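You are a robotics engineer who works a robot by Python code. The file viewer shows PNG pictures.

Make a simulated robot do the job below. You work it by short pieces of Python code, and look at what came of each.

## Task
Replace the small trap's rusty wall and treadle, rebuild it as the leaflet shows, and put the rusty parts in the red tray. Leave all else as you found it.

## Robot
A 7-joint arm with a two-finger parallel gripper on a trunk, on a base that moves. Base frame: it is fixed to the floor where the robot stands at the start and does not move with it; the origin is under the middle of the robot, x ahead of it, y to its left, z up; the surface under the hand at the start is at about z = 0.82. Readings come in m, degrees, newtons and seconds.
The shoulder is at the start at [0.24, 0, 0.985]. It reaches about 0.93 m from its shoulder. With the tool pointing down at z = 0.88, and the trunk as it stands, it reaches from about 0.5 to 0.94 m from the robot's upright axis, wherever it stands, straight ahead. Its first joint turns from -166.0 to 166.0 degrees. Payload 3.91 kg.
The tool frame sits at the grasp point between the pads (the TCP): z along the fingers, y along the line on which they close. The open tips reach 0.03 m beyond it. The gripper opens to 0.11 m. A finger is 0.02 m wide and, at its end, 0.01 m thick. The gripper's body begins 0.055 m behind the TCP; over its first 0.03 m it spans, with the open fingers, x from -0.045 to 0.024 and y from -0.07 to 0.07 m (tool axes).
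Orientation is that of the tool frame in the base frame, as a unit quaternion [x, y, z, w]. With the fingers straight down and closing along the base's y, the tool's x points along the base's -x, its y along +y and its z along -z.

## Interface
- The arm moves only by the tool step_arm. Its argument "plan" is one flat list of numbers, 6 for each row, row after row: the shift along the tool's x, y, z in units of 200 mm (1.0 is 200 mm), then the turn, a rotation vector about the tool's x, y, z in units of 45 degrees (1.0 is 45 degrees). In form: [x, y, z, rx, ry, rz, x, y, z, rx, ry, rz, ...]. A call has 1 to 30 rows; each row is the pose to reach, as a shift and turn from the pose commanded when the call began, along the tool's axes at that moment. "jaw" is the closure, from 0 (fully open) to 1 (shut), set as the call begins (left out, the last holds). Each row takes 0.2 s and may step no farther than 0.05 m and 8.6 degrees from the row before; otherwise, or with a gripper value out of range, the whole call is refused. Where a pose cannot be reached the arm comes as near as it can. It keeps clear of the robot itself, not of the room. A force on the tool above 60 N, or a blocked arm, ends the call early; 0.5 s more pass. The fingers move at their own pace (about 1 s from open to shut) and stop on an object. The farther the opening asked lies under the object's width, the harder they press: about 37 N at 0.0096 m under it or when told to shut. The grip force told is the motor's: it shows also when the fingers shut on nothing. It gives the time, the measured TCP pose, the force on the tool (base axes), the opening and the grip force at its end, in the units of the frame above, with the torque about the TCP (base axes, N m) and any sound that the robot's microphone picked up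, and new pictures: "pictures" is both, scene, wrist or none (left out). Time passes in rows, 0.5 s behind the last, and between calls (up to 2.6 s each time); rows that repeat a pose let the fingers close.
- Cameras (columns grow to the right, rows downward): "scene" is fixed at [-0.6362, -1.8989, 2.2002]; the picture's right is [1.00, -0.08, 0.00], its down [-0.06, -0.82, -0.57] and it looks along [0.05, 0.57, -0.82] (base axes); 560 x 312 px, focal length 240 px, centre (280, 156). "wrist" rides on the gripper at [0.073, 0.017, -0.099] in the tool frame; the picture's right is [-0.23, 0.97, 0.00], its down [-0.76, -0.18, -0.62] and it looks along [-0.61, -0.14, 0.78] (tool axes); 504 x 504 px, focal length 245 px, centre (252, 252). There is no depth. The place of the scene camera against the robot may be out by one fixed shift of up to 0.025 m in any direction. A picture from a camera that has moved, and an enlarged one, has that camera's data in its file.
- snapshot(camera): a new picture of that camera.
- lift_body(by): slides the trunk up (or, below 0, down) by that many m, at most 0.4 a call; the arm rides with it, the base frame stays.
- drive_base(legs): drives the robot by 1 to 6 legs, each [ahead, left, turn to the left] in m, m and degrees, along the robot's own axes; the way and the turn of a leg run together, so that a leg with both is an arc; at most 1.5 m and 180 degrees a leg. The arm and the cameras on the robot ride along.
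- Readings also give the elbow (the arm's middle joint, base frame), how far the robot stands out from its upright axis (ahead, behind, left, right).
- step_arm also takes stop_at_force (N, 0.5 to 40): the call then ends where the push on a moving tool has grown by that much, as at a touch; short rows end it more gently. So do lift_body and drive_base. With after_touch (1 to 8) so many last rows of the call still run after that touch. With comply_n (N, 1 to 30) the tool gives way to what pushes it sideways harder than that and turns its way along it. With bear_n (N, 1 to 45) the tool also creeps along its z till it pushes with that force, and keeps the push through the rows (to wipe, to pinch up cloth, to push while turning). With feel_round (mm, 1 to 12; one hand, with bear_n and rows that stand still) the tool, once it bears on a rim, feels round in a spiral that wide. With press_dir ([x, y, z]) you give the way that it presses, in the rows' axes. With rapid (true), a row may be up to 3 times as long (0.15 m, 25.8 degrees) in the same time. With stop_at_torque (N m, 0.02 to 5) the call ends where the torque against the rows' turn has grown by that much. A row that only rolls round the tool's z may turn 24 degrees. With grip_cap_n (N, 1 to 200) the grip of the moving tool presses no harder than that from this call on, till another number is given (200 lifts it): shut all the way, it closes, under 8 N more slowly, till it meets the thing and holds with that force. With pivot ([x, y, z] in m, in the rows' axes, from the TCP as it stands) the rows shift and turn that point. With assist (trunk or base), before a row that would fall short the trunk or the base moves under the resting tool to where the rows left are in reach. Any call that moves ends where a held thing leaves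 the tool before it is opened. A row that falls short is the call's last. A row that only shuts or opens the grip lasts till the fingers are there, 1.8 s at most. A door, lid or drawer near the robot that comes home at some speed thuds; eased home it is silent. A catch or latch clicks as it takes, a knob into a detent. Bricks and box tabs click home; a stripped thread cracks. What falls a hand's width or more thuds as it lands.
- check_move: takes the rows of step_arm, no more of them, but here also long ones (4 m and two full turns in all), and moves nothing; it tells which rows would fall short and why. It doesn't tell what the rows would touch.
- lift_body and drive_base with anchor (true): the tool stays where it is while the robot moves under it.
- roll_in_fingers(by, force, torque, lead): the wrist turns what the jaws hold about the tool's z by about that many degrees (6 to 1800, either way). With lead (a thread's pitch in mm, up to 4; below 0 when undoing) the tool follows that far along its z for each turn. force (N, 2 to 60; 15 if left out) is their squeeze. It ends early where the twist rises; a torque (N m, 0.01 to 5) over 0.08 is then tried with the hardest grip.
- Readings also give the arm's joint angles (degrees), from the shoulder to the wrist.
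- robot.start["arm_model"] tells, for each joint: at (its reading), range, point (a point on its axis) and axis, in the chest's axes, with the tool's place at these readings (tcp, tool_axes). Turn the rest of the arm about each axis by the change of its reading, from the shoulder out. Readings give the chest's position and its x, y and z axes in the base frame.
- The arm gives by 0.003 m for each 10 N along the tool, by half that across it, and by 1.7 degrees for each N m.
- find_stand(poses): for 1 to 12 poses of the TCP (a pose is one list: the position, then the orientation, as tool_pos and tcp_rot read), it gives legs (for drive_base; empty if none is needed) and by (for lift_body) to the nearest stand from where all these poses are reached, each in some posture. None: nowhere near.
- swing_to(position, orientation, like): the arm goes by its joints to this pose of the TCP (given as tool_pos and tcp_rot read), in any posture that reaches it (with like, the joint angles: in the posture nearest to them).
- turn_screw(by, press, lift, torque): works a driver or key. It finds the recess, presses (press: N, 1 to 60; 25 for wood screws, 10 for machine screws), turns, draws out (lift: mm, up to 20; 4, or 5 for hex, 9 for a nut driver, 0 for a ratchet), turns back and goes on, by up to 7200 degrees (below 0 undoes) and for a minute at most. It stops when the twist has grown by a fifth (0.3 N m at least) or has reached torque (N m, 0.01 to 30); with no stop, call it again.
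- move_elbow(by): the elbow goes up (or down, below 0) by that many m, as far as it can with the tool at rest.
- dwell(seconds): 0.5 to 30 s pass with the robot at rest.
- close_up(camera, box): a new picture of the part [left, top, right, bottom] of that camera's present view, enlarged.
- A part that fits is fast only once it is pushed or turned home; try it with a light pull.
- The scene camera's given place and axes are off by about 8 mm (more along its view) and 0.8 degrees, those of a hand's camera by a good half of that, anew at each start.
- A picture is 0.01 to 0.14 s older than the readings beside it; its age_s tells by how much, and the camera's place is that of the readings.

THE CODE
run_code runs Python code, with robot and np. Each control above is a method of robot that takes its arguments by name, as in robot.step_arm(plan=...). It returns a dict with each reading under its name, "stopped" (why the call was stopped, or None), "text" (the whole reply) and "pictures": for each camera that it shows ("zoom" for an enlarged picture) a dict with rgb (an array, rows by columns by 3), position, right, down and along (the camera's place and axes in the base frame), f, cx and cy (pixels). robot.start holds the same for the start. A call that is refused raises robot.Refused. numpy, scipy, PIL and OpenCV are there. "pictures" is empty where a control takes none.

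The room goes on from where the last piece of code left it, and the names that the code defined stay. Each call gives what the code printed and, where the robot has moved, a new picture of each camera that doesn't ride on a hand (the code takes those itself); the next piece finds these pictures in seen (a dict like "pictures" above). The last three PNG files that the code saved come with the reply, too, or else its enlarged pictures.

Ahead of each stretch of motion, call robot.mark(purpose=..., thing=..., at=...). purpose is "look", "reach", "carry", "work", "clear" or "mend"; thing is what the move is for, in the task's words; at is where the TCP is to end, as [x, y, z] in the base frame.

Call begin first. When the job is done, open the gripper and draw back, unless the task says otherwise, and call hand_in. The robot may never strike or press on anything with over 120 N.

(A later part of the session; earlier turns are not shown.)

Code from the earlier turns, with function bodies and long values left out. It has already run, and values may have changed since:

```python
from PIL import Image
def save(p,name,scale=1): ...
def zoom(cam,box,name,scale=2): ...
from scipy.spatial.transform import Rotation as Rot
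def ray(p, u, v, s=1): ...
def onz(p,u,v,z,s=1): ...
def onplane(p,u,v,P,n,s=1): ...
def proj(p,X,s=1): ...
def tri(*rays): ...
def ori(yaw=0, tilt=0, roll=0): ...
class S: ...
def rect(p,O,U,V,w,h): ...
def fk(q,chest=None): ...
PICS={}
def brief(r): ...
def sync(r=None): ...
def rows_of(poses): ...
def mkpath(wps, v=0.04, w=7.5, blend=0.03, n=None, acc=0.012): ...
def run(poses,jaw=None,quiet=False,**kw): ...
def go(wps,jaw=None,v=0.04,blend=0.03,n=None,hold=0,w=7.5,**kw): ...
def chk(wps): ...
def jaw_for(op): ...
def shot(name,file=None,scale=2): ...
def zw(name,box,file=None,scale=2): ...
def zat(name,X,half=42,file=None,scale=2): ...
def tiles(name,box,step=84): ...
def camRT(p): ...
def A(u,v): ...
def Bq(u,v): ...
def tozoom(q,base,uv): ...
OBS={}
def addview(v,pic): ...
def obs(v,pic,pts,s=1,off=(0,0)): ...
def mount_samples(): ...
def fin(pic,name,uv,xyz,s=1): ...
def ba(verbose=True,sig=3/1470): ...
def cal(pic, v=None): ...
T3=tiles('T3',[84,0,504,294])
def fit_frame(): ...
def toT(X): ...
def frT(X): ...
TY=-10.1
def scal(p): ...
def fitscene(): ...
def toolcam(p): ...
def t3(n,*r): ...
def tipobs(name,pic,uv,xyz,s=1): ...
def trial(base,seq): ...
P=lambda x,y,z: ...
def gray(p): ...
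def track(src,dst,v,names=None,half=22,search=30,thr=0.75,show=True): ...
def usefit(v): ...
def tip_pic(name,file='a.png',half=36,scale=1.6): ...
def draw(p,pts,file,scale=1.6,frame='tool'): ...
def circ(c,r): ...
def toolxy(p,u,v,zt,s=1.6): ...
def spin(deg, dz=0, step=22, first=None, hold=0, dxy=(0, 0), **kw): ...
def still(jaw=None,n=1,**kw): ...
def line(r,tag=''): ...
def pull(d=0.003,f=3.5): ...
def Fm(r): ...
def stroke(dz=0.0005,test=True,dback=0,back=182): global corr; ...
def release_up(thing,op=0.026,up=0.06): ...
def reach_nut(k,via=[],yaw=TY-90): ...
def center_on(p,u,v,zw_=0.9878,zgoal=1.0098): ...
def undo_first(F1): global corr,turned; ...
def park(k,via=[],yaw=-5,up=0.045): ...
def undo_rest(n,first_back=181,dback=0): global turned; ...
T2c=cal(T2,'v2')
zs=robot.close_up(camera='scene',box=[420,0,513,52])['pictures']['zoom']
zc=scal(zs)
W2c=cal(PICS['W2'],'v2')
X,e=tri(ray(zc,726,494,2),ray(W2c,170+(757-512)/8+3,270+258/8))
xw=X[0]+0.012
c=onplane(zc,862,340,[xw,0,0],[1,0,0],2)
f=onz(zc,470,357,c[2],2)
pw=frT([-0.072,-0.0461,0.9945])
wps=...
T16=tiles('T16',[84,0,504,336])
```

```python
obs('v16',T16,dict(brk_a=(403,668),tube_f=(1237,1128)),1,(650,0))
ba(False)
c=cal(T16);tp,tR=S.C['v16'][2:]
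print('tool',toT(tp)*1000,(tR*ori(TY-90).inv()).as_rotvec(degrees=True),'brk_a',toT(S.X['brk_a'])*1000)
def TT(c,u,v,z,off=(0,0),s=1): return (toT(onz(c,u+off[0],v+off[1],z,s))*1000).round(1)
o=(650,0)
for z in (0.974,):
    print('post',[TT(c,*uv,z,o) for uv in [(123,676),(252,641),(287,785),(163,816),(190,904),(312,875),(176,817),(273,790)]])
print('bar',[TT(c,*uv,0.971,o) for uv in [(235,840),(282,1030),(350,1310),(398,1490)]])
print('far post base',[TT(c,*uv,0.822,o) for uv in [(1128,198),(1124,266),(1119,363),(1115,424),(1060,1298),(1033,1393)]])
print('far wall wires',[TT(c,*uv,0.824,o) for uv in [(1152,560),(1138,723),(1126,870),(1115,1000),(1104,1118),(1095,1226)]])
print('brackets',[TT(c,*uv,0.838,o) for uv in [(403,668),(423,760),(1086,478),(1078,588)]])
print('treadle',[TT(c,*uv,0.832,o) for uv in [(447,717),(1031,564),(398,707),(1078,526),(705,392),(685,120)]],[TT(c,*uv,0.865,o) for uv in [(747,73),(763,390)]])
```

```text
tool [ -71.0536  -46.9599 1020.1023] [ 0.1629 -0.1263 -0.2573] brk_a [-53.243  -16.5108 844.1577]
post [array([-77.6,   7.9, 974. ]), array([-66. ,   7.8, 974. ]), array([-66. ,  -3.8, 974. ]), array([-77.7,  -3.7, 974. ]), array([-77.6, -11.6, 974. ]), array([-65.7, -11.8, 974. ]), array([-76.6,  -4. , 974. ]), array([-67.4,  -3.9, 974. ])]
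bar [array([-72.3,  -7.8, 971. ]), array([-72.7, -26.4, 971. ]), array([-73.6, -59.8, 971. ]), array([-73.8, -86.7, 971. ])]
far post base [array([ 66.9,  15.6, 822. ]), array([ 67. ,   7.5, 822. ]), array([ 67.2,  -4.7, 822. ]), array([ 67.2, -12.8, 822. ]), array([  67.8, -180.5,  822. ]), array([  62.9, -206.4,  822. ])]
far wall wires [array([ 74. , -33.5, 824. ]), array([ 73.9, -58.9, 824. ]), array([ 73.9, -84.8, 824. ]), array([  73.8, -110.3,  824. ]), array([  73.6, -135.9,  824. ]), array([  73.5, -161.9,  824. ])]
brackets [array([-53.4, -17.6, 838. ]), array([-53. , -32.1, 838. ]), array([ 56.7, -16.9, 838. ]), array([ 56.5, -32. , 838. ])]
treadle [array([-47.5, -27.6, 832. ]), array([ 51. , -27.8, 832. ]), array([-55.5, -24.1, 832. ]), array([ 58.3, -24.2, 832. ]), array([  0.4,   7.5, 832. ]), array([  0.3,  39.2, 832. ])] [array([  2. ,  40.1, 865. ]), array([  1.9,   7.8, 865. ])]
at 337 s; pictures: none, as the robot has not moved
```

```python
def dT(dx,dy,dz=0): return Rot.from_euler('z',TY,degrees=True).apply([dx,dy,dz])
go([(S.p+dT(-0.0016,0.0008,0.9942-1.0201),S.R)],v=0.012,pictures='none',quiet=True);line(S.last)
robot.mark(purpose='work',thing='rusty wall',at=list(S.p+[0,0,0.17]))
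line(still(1.0,n=3),'shut')
WALL_GRIP=(S.p.copy(),S.R)
p=zw('wg',[200,120,300,220],'b.png',1.6)
r=go([(S.p+[0,0,0.012],S.R)],n=4,hold=2,stop_at_force=18,pictures='none')
shot('W17','a.png',1.6)
```

```text
t 338.1 pos [0.5649, 0.2192, 0.9938] F [-0.4, -0.6, -0.1] T [-0.01, 0.02, 0.01] op 0.0215 g 0.0 q7 30.5  
shut t 339.2 pos [0.5643, 0.2174, 0.9939] F [1.71, 0.19, 0.12] T [-0.02, -0.05, 0.03] op 0.0028 g 37.0 q7 30.4  
t 340.6 pos [0.5662, 0.2183, 1.0072] dpos [ 3.1 -1.2  1.6] drot [ 0.06 -0.25 -0.13] F [0.7, 0.4, -1.2] T [0.06, -0.01, -0.05] open 0.0028 grip 37.2 stopped None
    mean force: [-0.18, -0.45, -1.02]
    joint angles: [12.6, 106.6, -87.7, 122.8, -75.0, 82.9, 29.9]
    joints allow a turn about the tool's z of: [140.0, -200.0]
at 341 s; pictures: scene, b.png, a.png
```

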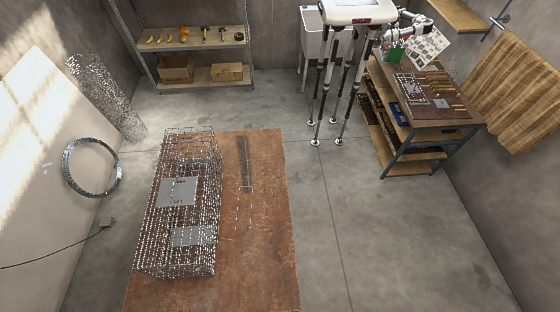

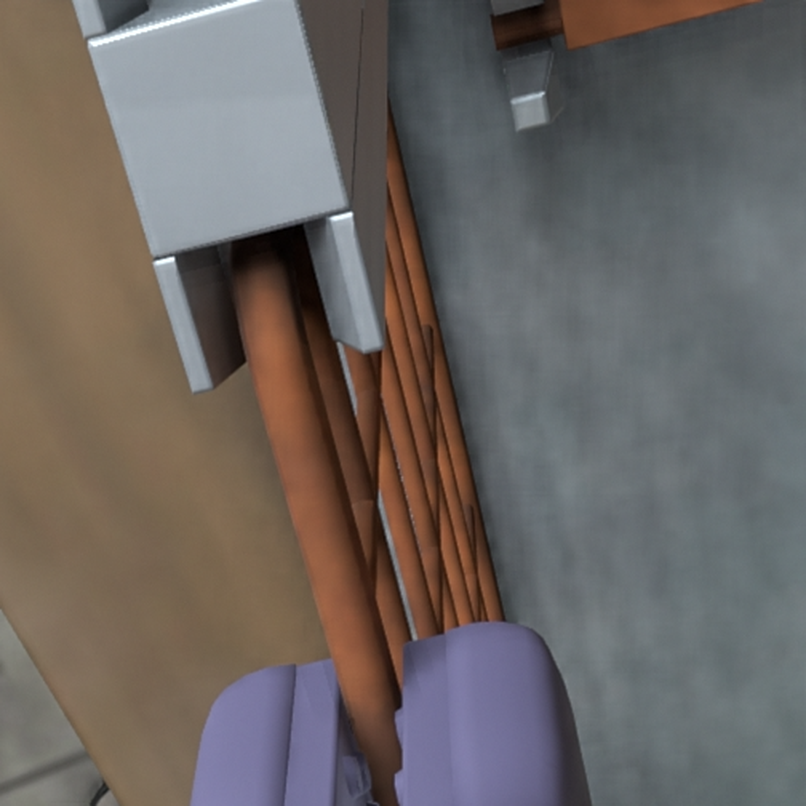

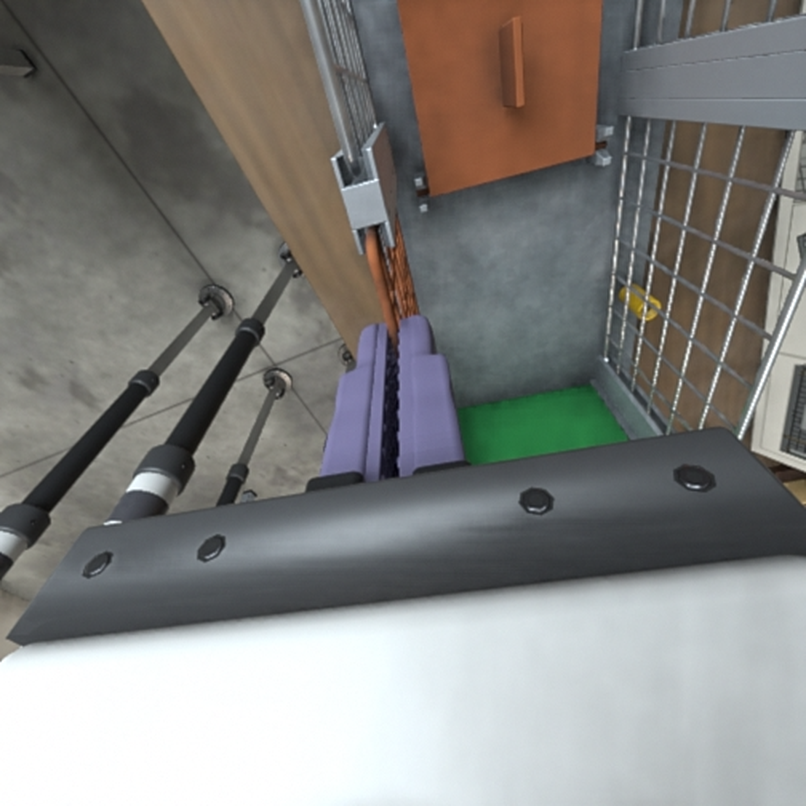

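```python
print('first wire in tool',onplane(toolcam(p),372,597,[0,0,0],[0,1,0],1.6)*1000,onz(toolcam(p),352,610,0.0235,1.6)*1000)
robot.mark(purpose='carry',thing='rusty wall',at=[0.885,0.51,0.86])
r=go([(WALL_GRIP[0]+dT(0.0004,0,0.19),S.R)],v=0.018,pictures='none')
T18=tiles('T18',[168,0,336,336]);save(PICS['T18_base'],'a.png',1.6)
def tilt_x(a,yaw=0): return Rot.from_euler('x',-a,degrees=True)*ori(yaw)   # a>0: wrist toward +y
print(tilt_x(15).apply([0,0,1]))
for base in [(0.06,0.20),(0.07,0.24)]:
    d=(base[0]-0.07,base[1]+0.09)
    print(base,trial(d,[((0.885,0.42,1.08),tilt_x(15)),((0.885,0.41,0.99),tilt_x(15)),((0.885,0.51,0.86),tilt_x(-8)),((0.885,0.51,0.95),tilt_x(-8)),(P(0,.025,1.06),ori(-100)),(P(0,.025,0.87),ori(-100)),(P(0,.025,1.06),ori(-100)),((0.9,0.44,0.87),ori(0))]))
```

```text
first wire in tool [10.0202  0.     38.526 ] [16.1946  0.2925 23.5   ]
t 343.2 pos [0.5645, 0.218, 1.1857] dpos [ 1.  -1.4  2.1] drot [ 0.15 -0.18 -0.04] F [1.3, 0.4, -0.6] T [0.04, -0.02, 0.02] open 0.0028 grip 36.5 stopped None
    joint angles: [12.4, 114.7, -67.4, 109.9, -58.8, 100.6, 25.8]
    joints allow a turn about the tool's z of: [150.0, -200.0]
[ 0.     -0.2588 -0.9659]
(0.06, 0.2) every row is in reach
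(0.07, 0.24) every row is in reach
at 343 s; pictures: scene, a.png
```

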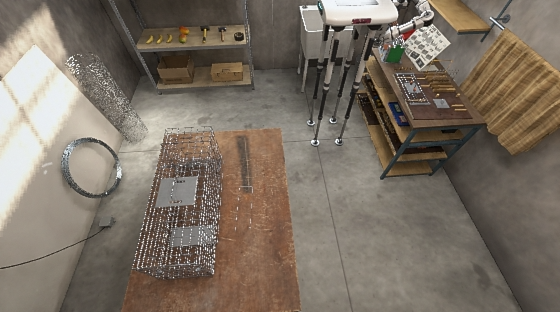

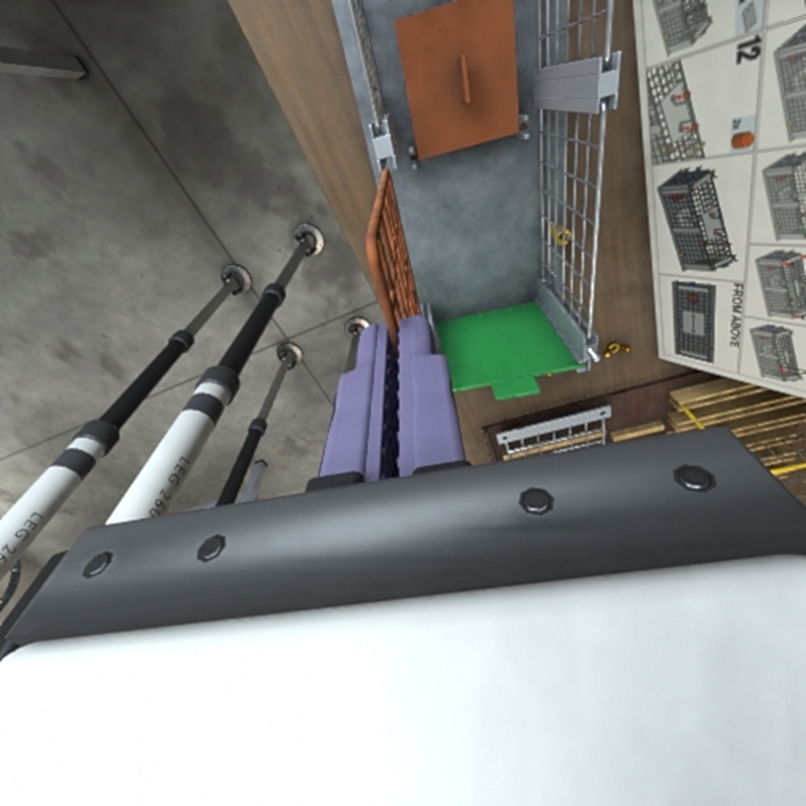

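```python
Image.fromarray(T18['rgb'][300:1400,200:900]).save('a.png')
r=robot.drive_base(legs=[[0,0.29,0]]);S.last=r;sync();brief(r);print(r['robot x, y, heading'],r['chest position'],r['elbow'])
shot('W19','b.png',1.6)
```

```text
t 346.1 pos [0.5641, 0.5066, 1.1863] dpos [0. 0. 0.] drot [0. 0. 0.] F [0.1, -0.9, -0.8] T [0.05, 0.0, -0.01] open 0.0028 grip 37.0 stopped None
    joint angles: [12.4, 114.8, -67.3, 109.9, -58.8, 100.6, 25.8]
[0.0705, 0.1969, 0.3] [0.2089, 0.1964, 1.1426] [0.6318, 0.1612, 1.3052]
at 346 s; pictures: scene, a.png, b.png
```

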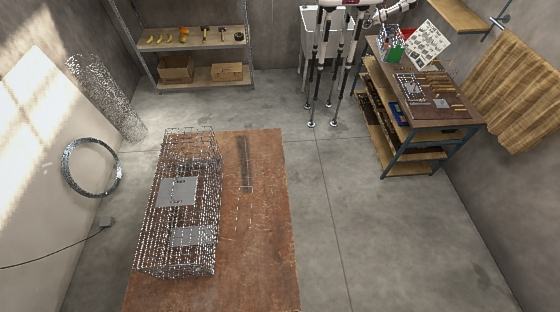

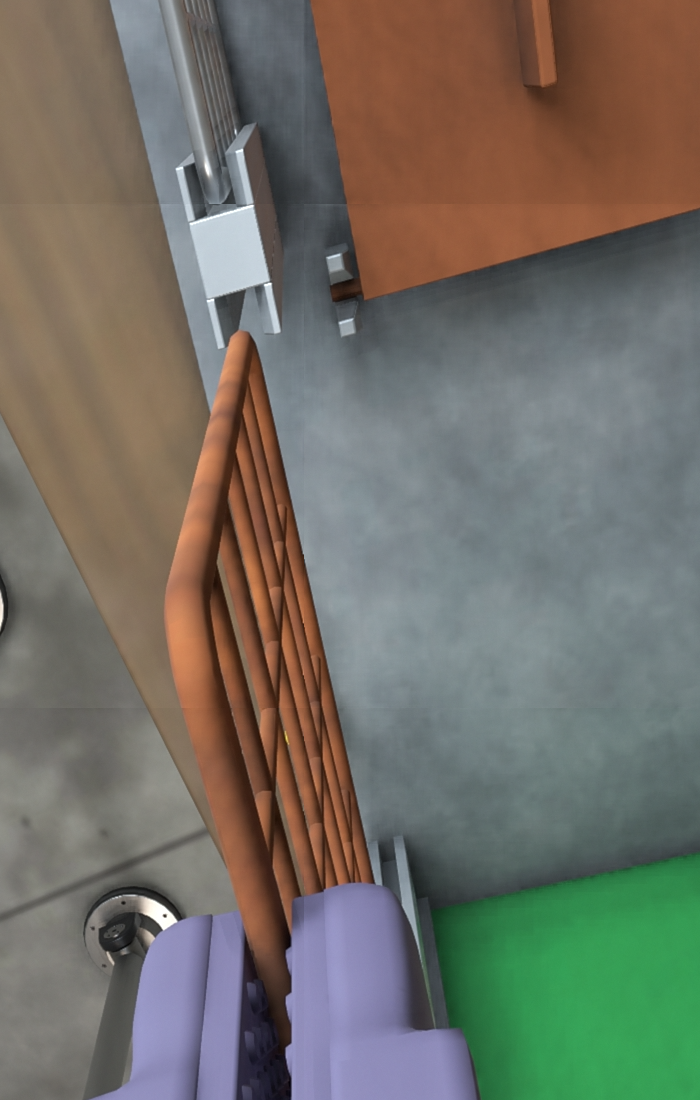

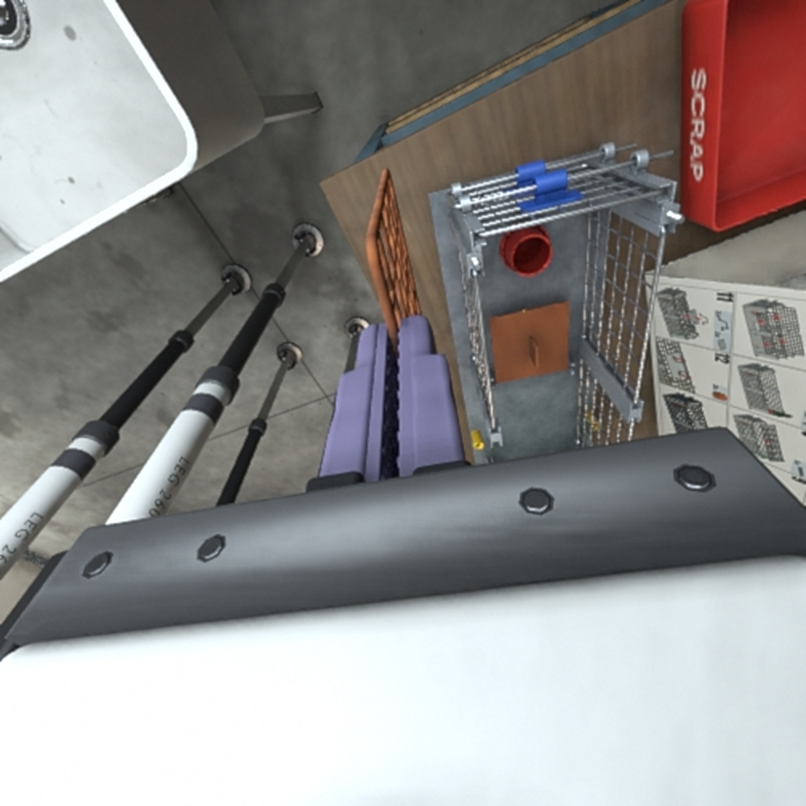

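```python
t=toolcam(T18)
print(onz(t,387,895,0.0235)*1000,onz(t,441,641,0.0235+0.147)*1000)
WB=np.array([0,0,0.1705])  # bottom wire in the tool, under the grip
def from_bottom(pb,R): return np.array(pb)-R.apply(WB)
Rh=tilt_x(16)
ph=from_bottom([0.889,0.385,0.905],Rh);print(ph)
wps=[(np.array([0.84,0.49,1.19]),ori(-62)),(np.array([0.855,0.47,1.09]),ori(-50)),(ph,Rh,0.03)]
assert 'every row' in chk(wps)['text']
go(wps,blend=[0.04,0.04],pictures='none')
T20=tiles('T20',[84,0,420,336]);save(PICS['T20_base'],'a.png',2)
```

```text
[40.6411  1.0148 23.5   ] [ 38.2808   1.2258 170.5   ]
[0.889  0.432  1.0689]
every row is in reach
t 351.0 pos [0.8891, 0.4332, 1.0674] dpos [ 0.1  1.2 -1.5] drot [-0.1   0.08 -0.24] F [0.3, 0.0, -1.4] T [0.01, 0.06, 0.03] open 0.0028 grip 36.7 stopped None
    joint angles: [3.3, 105.5, -95.8, 58.9, -83.0, 106.3, -126.1]
    joints allow a turn about the tool's z of: [300.0, -40.0]
at 351 s; pictures: scene, a.png
```

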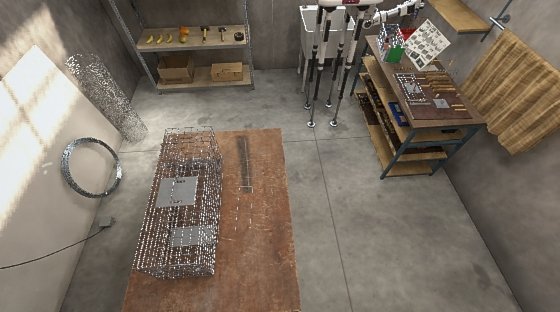

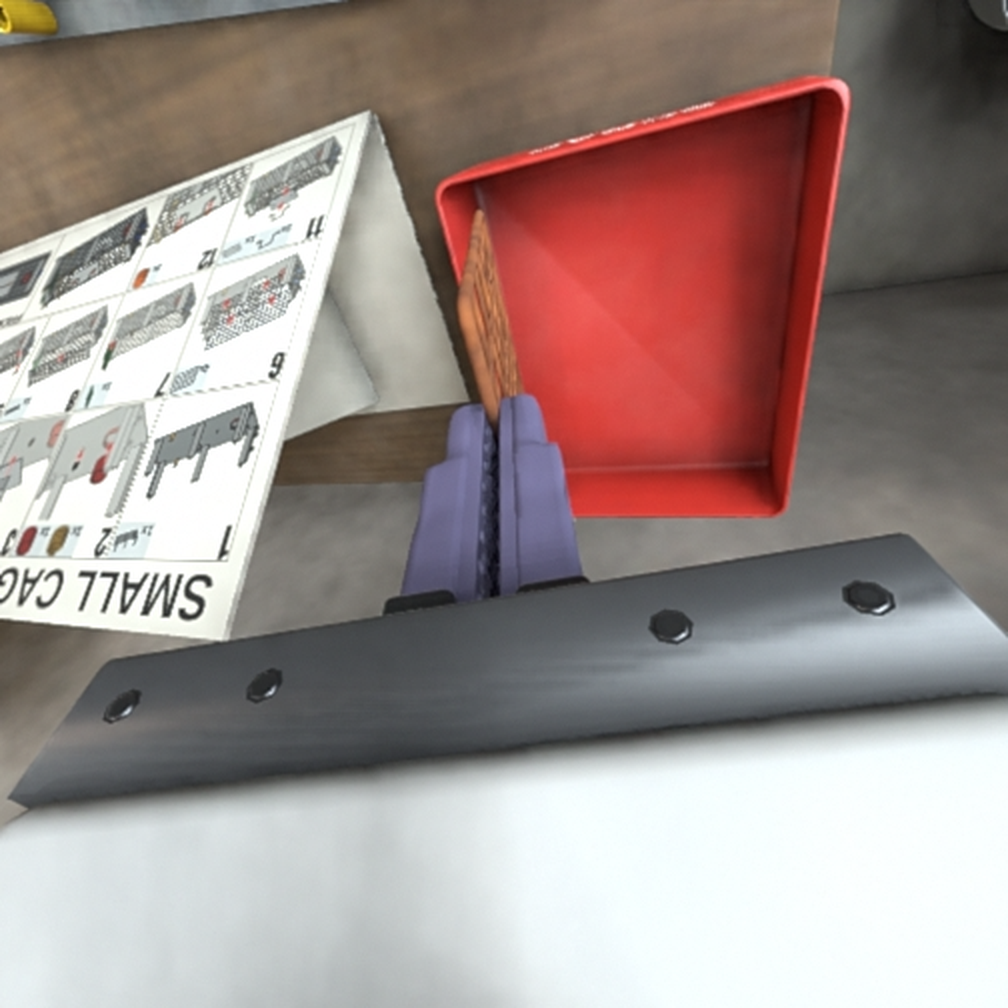

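```python
c=cal(PICS['T20_base'],'_')
X,e=tri(ray(c,440,187,2),ray(T2c,2024+183,563));print(X,e)
X,e=tri(ray(c,783,513,2),ray(T2c,2024+520,986));print(X,e)
for uv in [(478,184),(812,95),(770,465),(600,467)]: print('floor',onz(c,*uv,0.823,2))
for uv in [(445,192),(838,92),(782,508),(600,513),(456,270),(820,280)]: print('rim',onz(c,*uv,0.877,2))
t=toolcam(T18)
for uv in [(265,800),(272,715),(276,650),(279,590),(281,545)]: print(onplane(t,uv[0]+200,uv[1]+300,[0,0.001,0],[0,1,0])*1000)
for k,uv in enumerate([(265,793),(271,710),(275,643),(279,588),(281,541)]): print(k+1,onz(t,uv[0]+200,uv[1]+300,0.0235+0.0245*(k+1))*1000)
```

```text
[0.8373 0.3577 0.8775] [0.0004 0.0004]
[1.0621 0.5366 0.8783] [0.0009 0.0009]
floor [0.8442 0.3595 0.823 ]
floor [0.8428 0.5347 0.823 ]
floor [1.0616 0.5355 0.823 ]
floor [1.0582 0.4093 0.823 ]
rim [0.8397 0.3597 0.877 ]
rim [0.8398 0.5345 0.877 ]
rim [1.0577 0.5362 0.877 ]
rim [1.062  0.4155 0.877 ]
rim [0.8774 0.354  0.877 ]
rim [0.9124 0.5381 0.877 ]
[15.6975  1.     40.842 ]
[13.6857  1.     70.0904]
[12.3388  1.     97.7499]
[ 11.1497   1.     129.2213]
[ 10.1971   1.     158.2164]
1 [13.5523  0.3839 48.    ]
2 [13.453   0.8042 72.5   ]
3 [13.4615  1.1445 97.    ]
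4 [ 13.4739   1.5932 121.5   ]
5 [ 13.7012   1.8799 146.    ]
at 351 s; pictures: none, as the robot has not moved
```

```python
go([(from_bottom([0.889,0.375,0.87],Rh),Rh),(from_bottom([0.889,0.3635,0.836],Rh),Rh)],v=0.02,pictures='none',quiet=True)
r=go([(from_bottom([0.889,0.3635,0.819],Rh),Rh)],n=5,stop_at_force=1.5,pictures='none')
B=S.p+S.R.apply(WB);print('bottom',B)
assert r['stopped'] and 0.82<B[2]<0.831
def arc(a0,a1,t0,t1,n):
    out=[]
    for i in range(1,n+1):
        f=i/n;f=f*f*(3-2*f)*0.5+0.5*f
        a=np.radians(a0+(a1-a0)*f);R=tilt_x(t0+(t1-t0)*f)
        bar=B+0.147*np.array([0,np.sin(a),np.cos(a)])+[0,0,-0.0005]
        out.append((bar-R.apply([0,0,0.0235]),R))
    return out
r=run(arc(16,48,16,10,8),jaw=1.0,grip_cap_n=9,pictures='none')
shot('W21','a.png',1.6)
```

```text
t 353.9 pos [0.8869, 0.4112, 0.9886] dpos [-2.1  0.7  5.7] drot [ 0.02  0.2  -0.26] F [1.1, 0.1, -0.3] T [0.02, 0.03, -0.01] open 0.0028 grip 36.9 stopped stopped in row 5: the force on the tool changed by as much as was asked; the commanded pose now lies on the row's line, as far along as the tool got
    joint angles: [7.9, 100.2, -98.6, 66.1, -85.8, 100.0, -123.1]
    joints allow a turn about the tool's z of: [300.0, -40.0]
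    stopped in row 5: the force on the tool changed by as much as was asked; the commanded pose now lies on the row's line, as far along as the tool got
bottom [0.8861 0.3642 0.8247]
t 355.7 pos [0.8888, 0.4762, 0.9453] dpos [ 2.7 -1.4 -0.4] drot [-0.21 -0.1   0.12] F [0.3, 0.3, -0.8] T [0.0, 0.04, -0.03] open 0.0034 grip 9.8 stopped None
    joint angles: [1.0, 95.3, -98.4, 59.6, -86.7, 94.1, -122.1]
    joints allow a turn about the tool's z of: [290.0, -50.0]
at 356 s; pictures: scene, a.png
```

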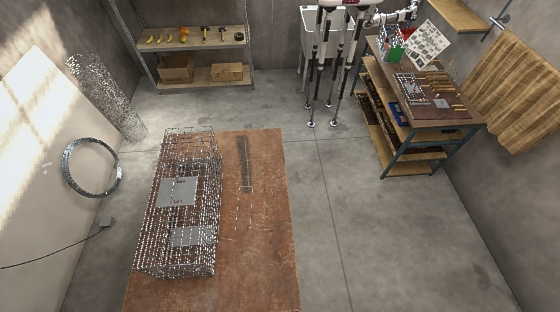

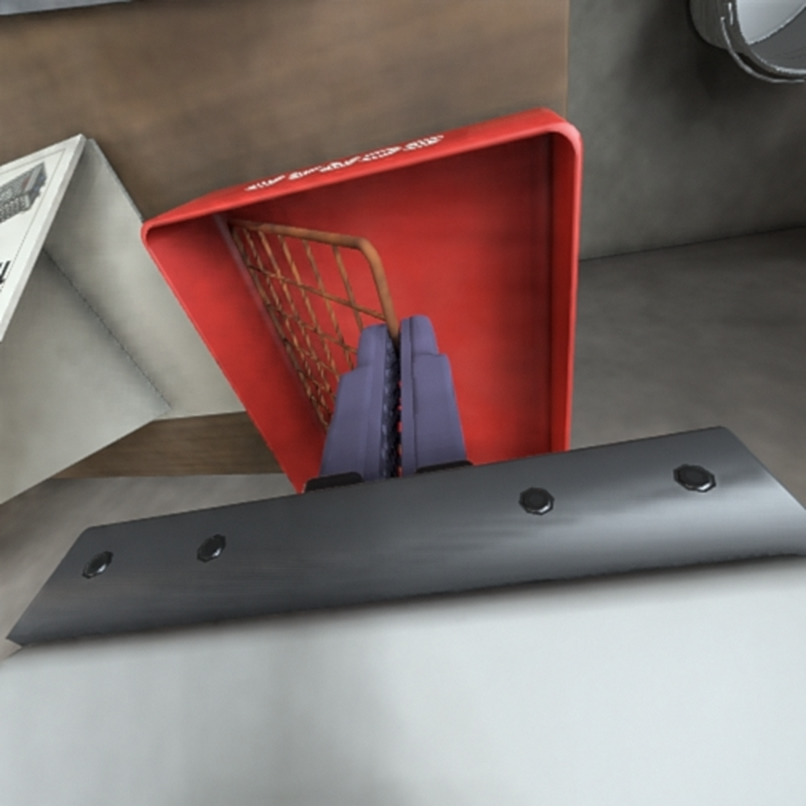

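```python
r=run(arc(48,85,10,-6,9),pictures='none')
shot('W22','b.png',1.2)
assert not r['stopped'] and np.linalg.norm(r['ft_force'])<4
robot.mark(purpose='clear',thing='rusty wall',at=list(S.p+[0,-0.01,0.1]))
line(still(jaw_for(0.011),grip_cap_n=200))
r=go([(S.p+S.R.apply([0,0,-0.075]),S.R)],v=0.02,pictures='none')
shot('W23','a.png',1.6)
```

```text
t 357.9 pos [0.887, 0.5067, 0.8608] dpos [ 0.9 -1.5  0.4] drot [ 0.19 -0.23  0.1 ] F [-0.3, 0.9, -0.3] T [-0.01, 0.0, 0.03] open 0.0034 grip 9.8 stopped None
    joint angles: [5.2, 85.6, -96.1, 62.9, -88.1, 77.2, -122.5]
    joints allow a turn about the tool's z of: [290.0, -40.0]
 t 358.6 pos [0.8869, 0.5067, 0.861] F [-0.24, -0.06, -0.23] T [0.02, -0.01, 0.05] op 0.0118 g 0.1 q7 -122.6  
t 360.0 pos [0.8875, 0.4997, 0.9355] dpos [ 1.4 -0.7  0.5] drot [ 0.3  -0.35  0.1 ] F [-0.5, 0.8, 0.8] T [-0.02, 0.01, 0.04] open 0.0118 grip 0.0 stopped None
    joint angles: [7.3, 91.4, -92.7, 66.0, -84.7, 82.6, -121.6]
    joints allow a turn about the tool's z of: [310.0, -50.0]
at 360 s; pictures: scene, b.png, a.png
```

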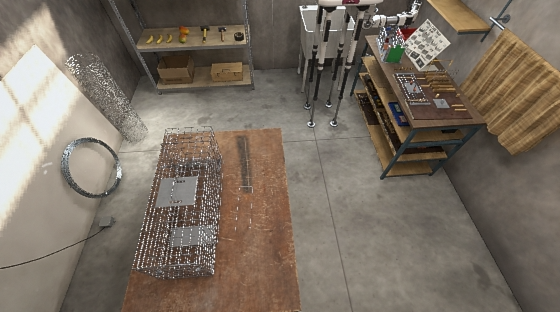

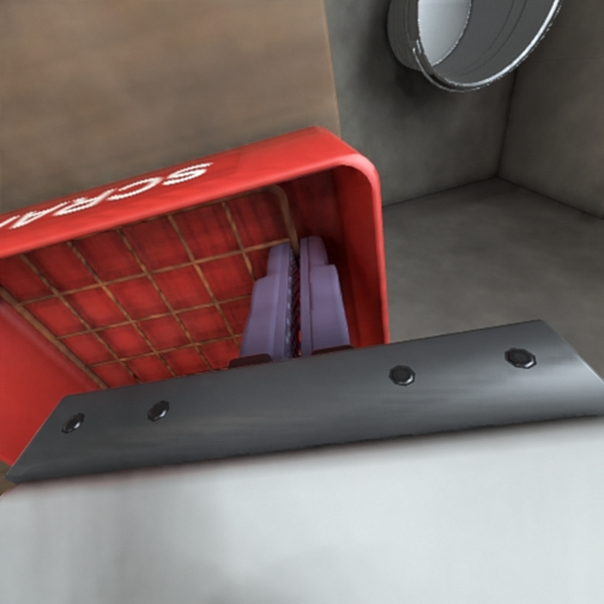

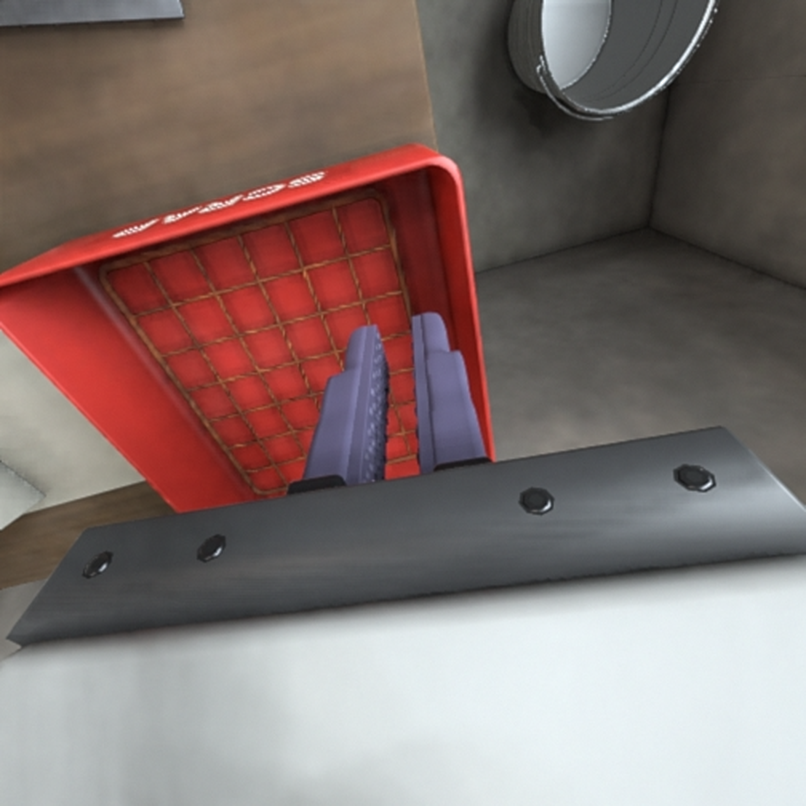

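```python
pt=frT([0,0.0224,0])
robot.mark(purpose='reach',thing='rusty treadle',at=list(pt+[0,0,0.875]))
wps=[(np.array([0.85,0.47,1.06]),ori(-20)),(pt+[0.02,0.03,1.07],ori(TY-88)),(pt+[0,0,0.945],ori(TY-90),0.025)]
assert 'every row' in chk(wps)['text']
go(wps,jaw=jaw_for(0.022),blend=[0.04,0.035],pictures='none',w=8)
T24=tiles('T24',[84,0,420,336]);save(PICS['T24_base'],'a.png',2)
zs=robot.close_up(camera='scene',box=[372,10,424,62])['pictures']['zoom'];save(zs,'b.png',2)
```

```text
every row is in reach
t 364.6 pos [0.6493, 0.2711, 0.9426] dpos [ 1.8 -2.1 -2.4] drot [0.   0.   0.44] F [0.3, 0.0, -0.3] T [0.01, -0.05, 0.0] open 0.0224 grip 0.0 stopped None
    joint angles: [54.4, 101.8, -93.5, 133.5, -83.8, 79.5, -2.2]
    joints allow a turn about the tool's z of: [180.0, -170.0]
at 365 s; pictures: scene, a.png, b.png
```

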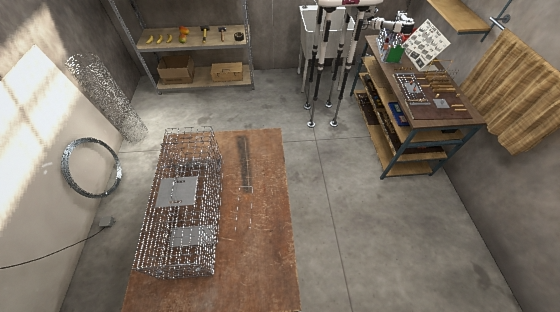

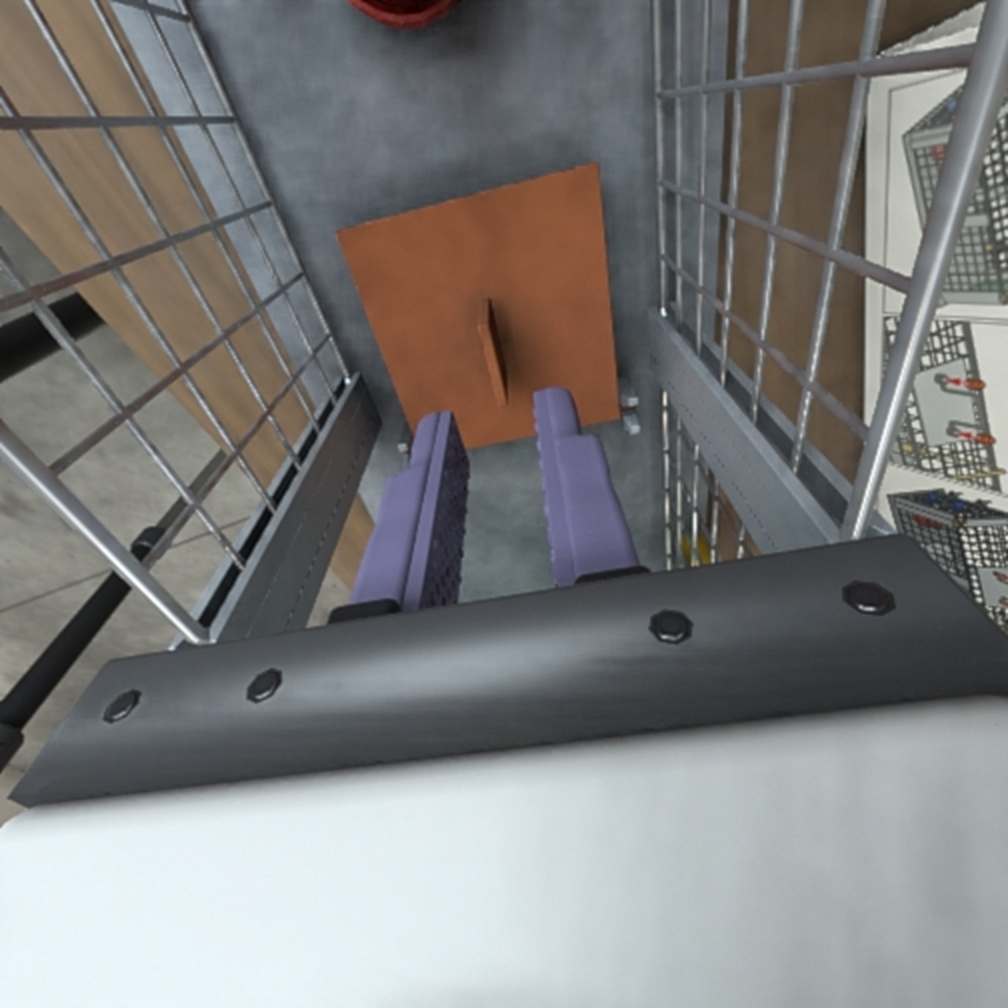

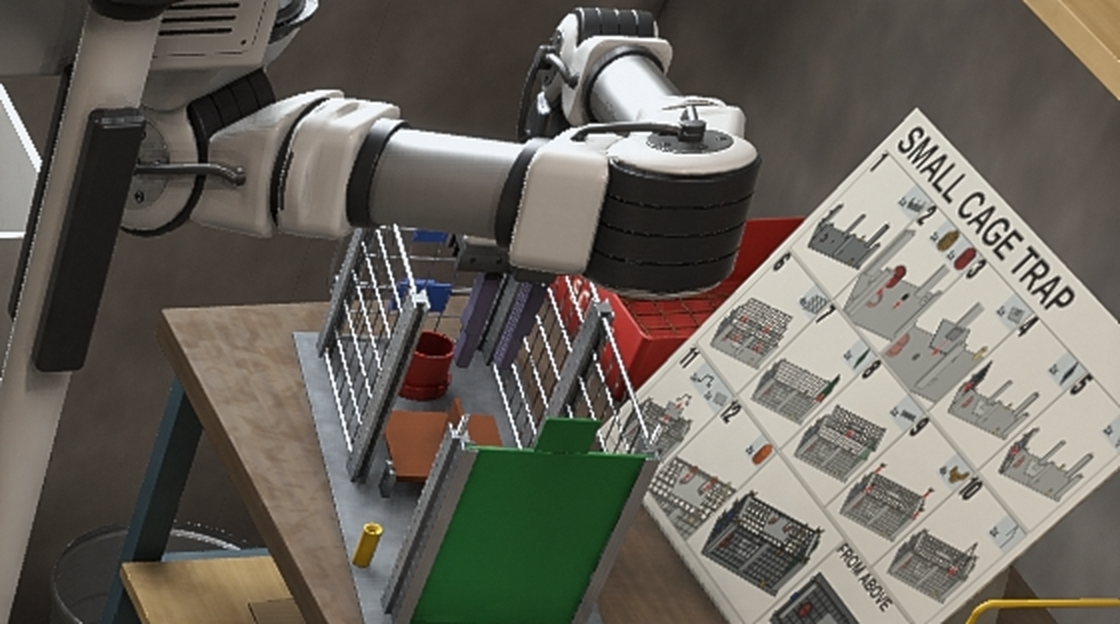

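```python
Image.fromarray(T24['rgb'][400:1450,450:1550]).save('a.png')
```

```text
at 365 s; pictures: a.png
```

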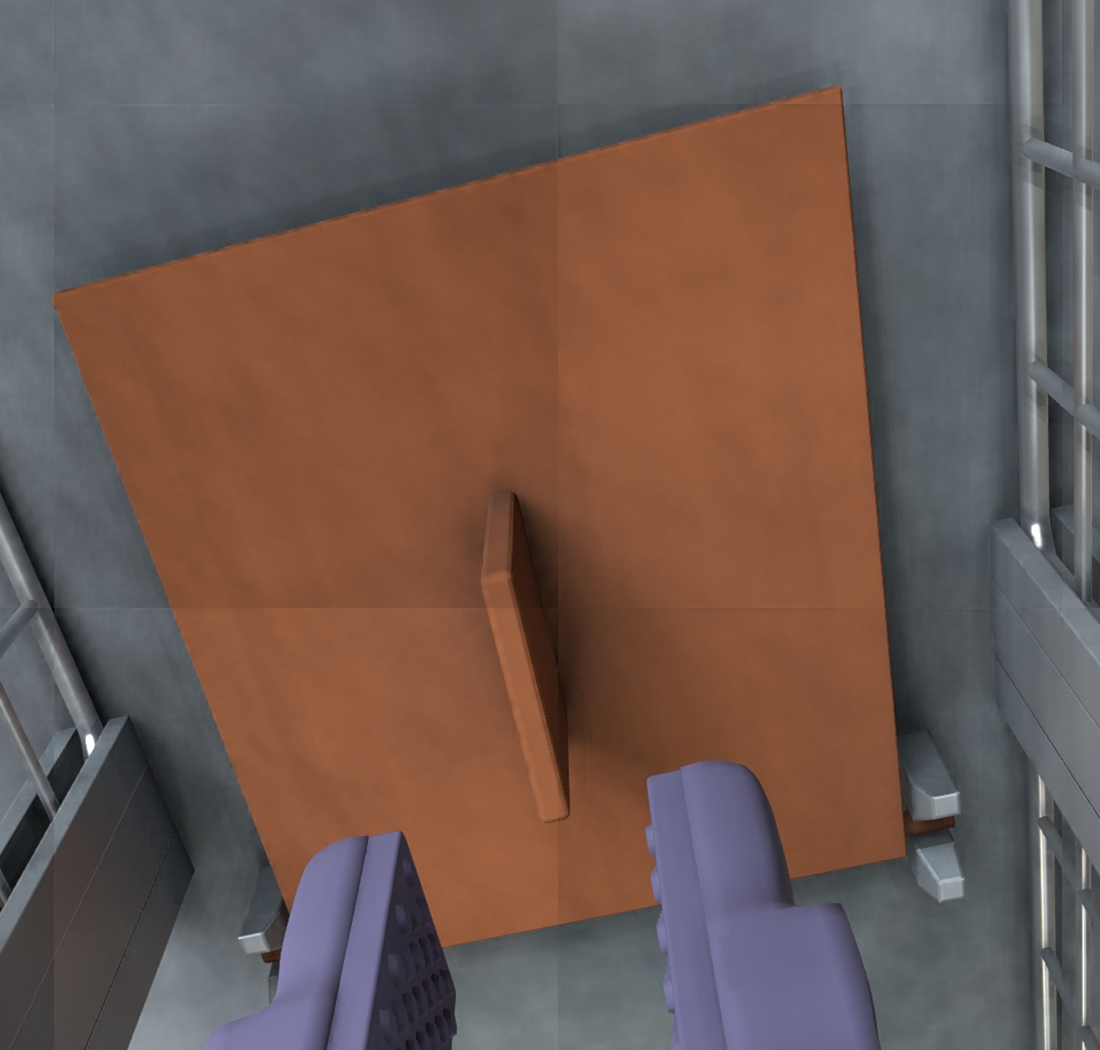

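```python
obs('v24',T24,dict(tr_nl=(54,297),tr_fl=(841,88),tr_fr=(905,856),trtab_l=(497,575),trtab_r=(555,820),trtab_b=(506,493),brk_a=(252,944),brk_c=(944,803),brk_d=(951,889),fp1=(993,525),fp4=(998,707),np4=(193,872)),1,(450,400))
obs('v16',T16,dict(tr_fr=(1031,564),tr_nr=(447,717),trtab_l=(747,73),trtab_r=(763,390),brk_c=(1086,478),brk_d=(1078,588),brk_b=(423,760),fp1=(1128,198),fp4=(1115,424),np_a=(123,676),np_b=(252,641),np_c=(287,785),np_d=(163,816)),1,(650,0))
obs('v18',T18,dict(tr_nr=(366,299),trtab_r=(547,84),brk_a=(336,262),brk_b=(348,327),np_a=(189,223),np_b=(253,206),np_c=(269,282),np_d=(206,299)),1,(200,300))
obs('v3',T3,dict(tr_nl=(744,245)),1,(1300,0)); OBS.pop('tread_c',None)
ba()
for k in 'tr_nl tr_fl tr_fr tr_nr trtab_l trtab_r brk_a brk_b brk_c brk_d fp1 fp4 np_a np_b np_c np_d'.split():
    if k in S.X: print(k,(toT(S.X[k])*1000).round(1),end='; ')
tp,tR=S.C['v24'][2:]
print('\ntool',toT(tp)*1000,(tR*ori(TY-90).inv()).as_rotvec(degrees=True))
```

```text
mount [ 0.0719  0.0167 -0.0989] [-0.3795  0.2302 -0.0142] cost 39.419305233190066 239
v0 tool-read [ 0.7327 -0.2716 -0.3411] [ 0.09 -0.08 -0.08] tool-cmd [ 0.7 -0.3 -0.3] [-0.14  0.04 -0.08]
v1 tool-read [0.5849 0.5593 0.7123] [ 0.06 -0.03 -0.05] tool-cmd [0.6 0.6 0.7] [ 0.06 -0.03 -0.05]
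v2 tool-read [-0.7231  1.8433  0.1404] [ 0.   -0.03  0.02] tool-cmd [-0.5 -0.7  0.6] [-0.16  0.09 -0.26]
v3 tool-read [-0.0677 -0.3555 -1.0439] [-0.21  0.12 -0.1 ] tool-cmd [1.2 1.4 1.5] [ 0.23 -0.04  0.4 ]
v4 tool-read [-0.416   0.0048  0.3129] [-0.03  0.1   0.02] tool-cmd [-0.4 -0.5  0.8] [ 0.19 -0.03  0.41]
v6 tool-read [-0.1537 -0.1702 -0.0927] [-0.15  0.16 -0.03] tool-cmd [0.3 1.  1.1] [-0.38  0.16 -0.43]
v8 tool-read [-0.2598  0.5375 -0.6308] [0.14 0.08 0.12] tool-cmd [-1.4  0.7 -0.3] [0.3  0.06 0.24]
v16 tool-read [ 0.5487  0.0229 -0.1648] [ 0.12  0.1  -0.16] tool-cmd [ 1.  -1.1  0.5] [ 0.18 -0.15 -0.29]
v24 tool-read [0.2867 0.4976 0.2984] [0.03 0.05 0.02] tool-cmd [ 2.1 -1.6 -2.1] [0.03 0.05 0.46]
v18 tool-read [-0.0851  0.6119 -0.1913] [ 0.1   0.1  -0.07] tool-cmd [ 0.9 -0.8  1.9] [ 0.24 -0.08 -0.11]
bad [('m33', 'v0', [-5.0, -0.0]), ('m43', 'v0', [-6.0, 2.0]), ('midt1', 'v1', [5.0, -0.0]), ('cap1', 'v2', [1.0, -7.0]), ('brk_a', 'v0', [-0.0, 5.0]), ('wingB_fr', 'v2', [5.0, -2.0])]
tr_nl [-47.4  73.7 837.7]; tr_fr [ 48.8 -26.7 838.4]; tr_nr [-47.3 -26.7 837.2]; trtab_l [  0.9  39.5 871.3]; trtab_r [  0.6   8.2 871.8]; brk_a [-53.1 -16.4 843.8]; brk_b [-52.8 -30.9 844. ]; brk_c [ 54.4 -16.  844. ]; brk_d [ 54.5 -31.  843.6]; fp1 [ 67.4  15.3 822. ]; fp4 [ 67.2 -12.9 822.6]; np_a [-77.7   7.5 971.4]; np_b [-66.2   7.1 968.7]; np_c [-66.   -4.5 970.7]; np_d [-77.9  -4.4 970.8]; 
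tool [  2.3745  21.1485 942.8984] [0.0266 0.0519 0.4603]
at 365 s; pictures: none, as the robot has not moved
```

```python
Rg=Rot.from_euler('z',-0.3,degrees=True)*S.R
p1=S.p+dT(-0.0012,0.0024,-0.012)
r=go([(p1,Rg),(p1+[0,0,0.877-0.9429+0.012],Rg)],v=0.008,blend=0.005,stop_at_force=3,pictures='none')
shot('W25','a.png',1.6)
print(r['elbow'])
```

```text
t 367.6 pos [0.6484, 0.2733, 0.8785] dpos [ 1.7 -2.5 -0.6] drot [0.   0.   0.42] F [0.5, 0.4, 0.6] T [0.0, -0.01, 0.04] open 0.0224 grip 0.0 stopped None
    joint angles: [51.7, 97.4, -103.6, 132.5, -93.7, 75.1, 0.6]
    joints allow a turn about the tool's z of: [170.0, -170.0]
[0.5608, -0.0626, 1.1766]
at 368 s; pictures: scene, a.png
```

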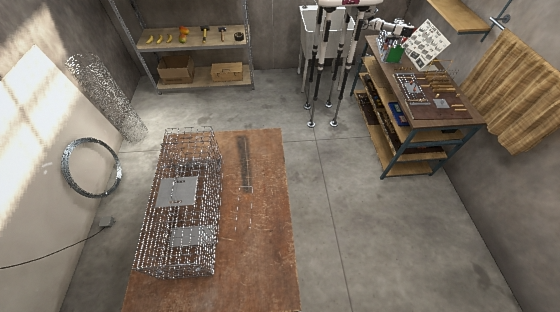

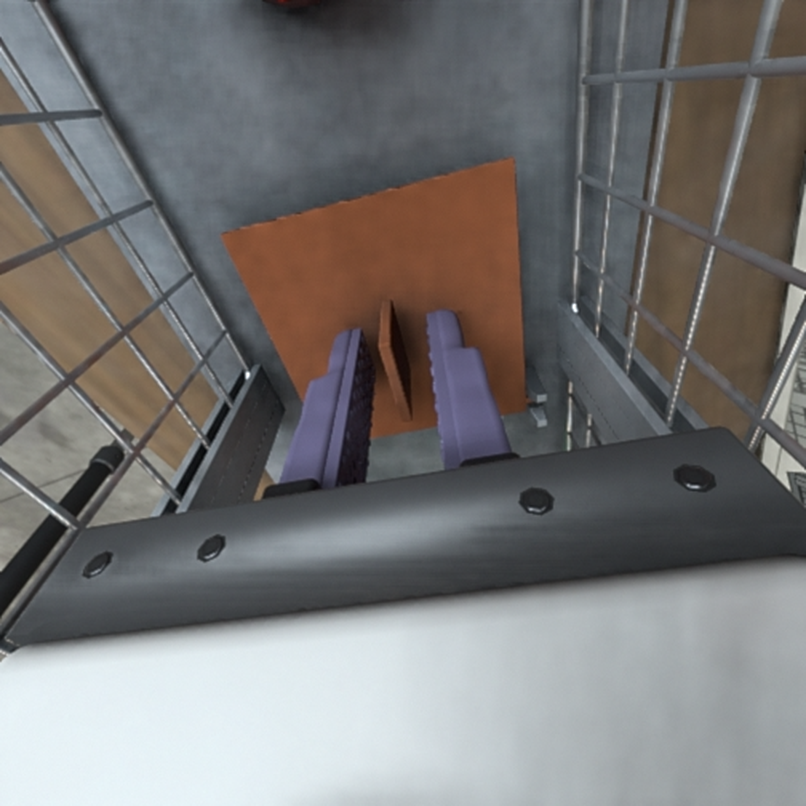

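```python
robot.mark(purpose='carry',thing='rusty treadle',at=[0.90,0.445,0.875])
line(still(1.0,n=3),'shut')
TR_GRIP=(S.p.copy(),S.R);TR_READ=dict(S.last)
T26=tiles('T26',[126,84,378,336])
r=go([(S.p+[0,0,0.02],S.R)],n=5,stop_at_force=10,pictures='none')
assert not r['stopped']
T27=tiles('T27',[126,84,378,336])
r=go([(TR_GRIP[0]+[0,0,0.175],S.R)],v=0.02,pictures='none')
shot('W28','a.png',1.6)
zs=robot.close_up(camera='scene',box=[372,15,424,67])['pictures']['zoom'];save(zs,'b.png',2)
```

```text
shut t 368.7 pos [0.6483, 0.2733, 0.8784] F [-0.08, 0.17, 0.13] T [0.02, 0.05, 0.01] op 0.0032 g 37.3 q7 0.5  
t 370.2 pos [0.6504, 0.2725, 0.8991] dpos [ 3.7 -3.3  0. ] drot [0.   0.   0.42] F [0.4, 0.2, -0.8] T [0.01, 0.03, 0.03] open 0.0032 grip 37.0 stopped None
    joint angles: [52.6, 99.1, -100.4, 133.1, -90.4, 76.3, -0.2]
    joints allow a turn about the tool's z of: [170.0, -170.0]
t 372.3 pos [0.6489, 0.2752, 1.0526] dpos [ 2.2 -0.6 -1.5] drot [0.01 0.16 0.42] F [1.0, 0.1, -0.5] T [-0.02, 0.02, 0.02] open 0.0032 grip 36.7 stopped None
    joint angles: [56.3, 108.9, -77.6, 129.9, -67.7, 87.1, -4.8]
    joints allow a turn about the tool's z of: [180.0, -170.0]
at 372 s; pictures: scene, a.png, b.png
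```

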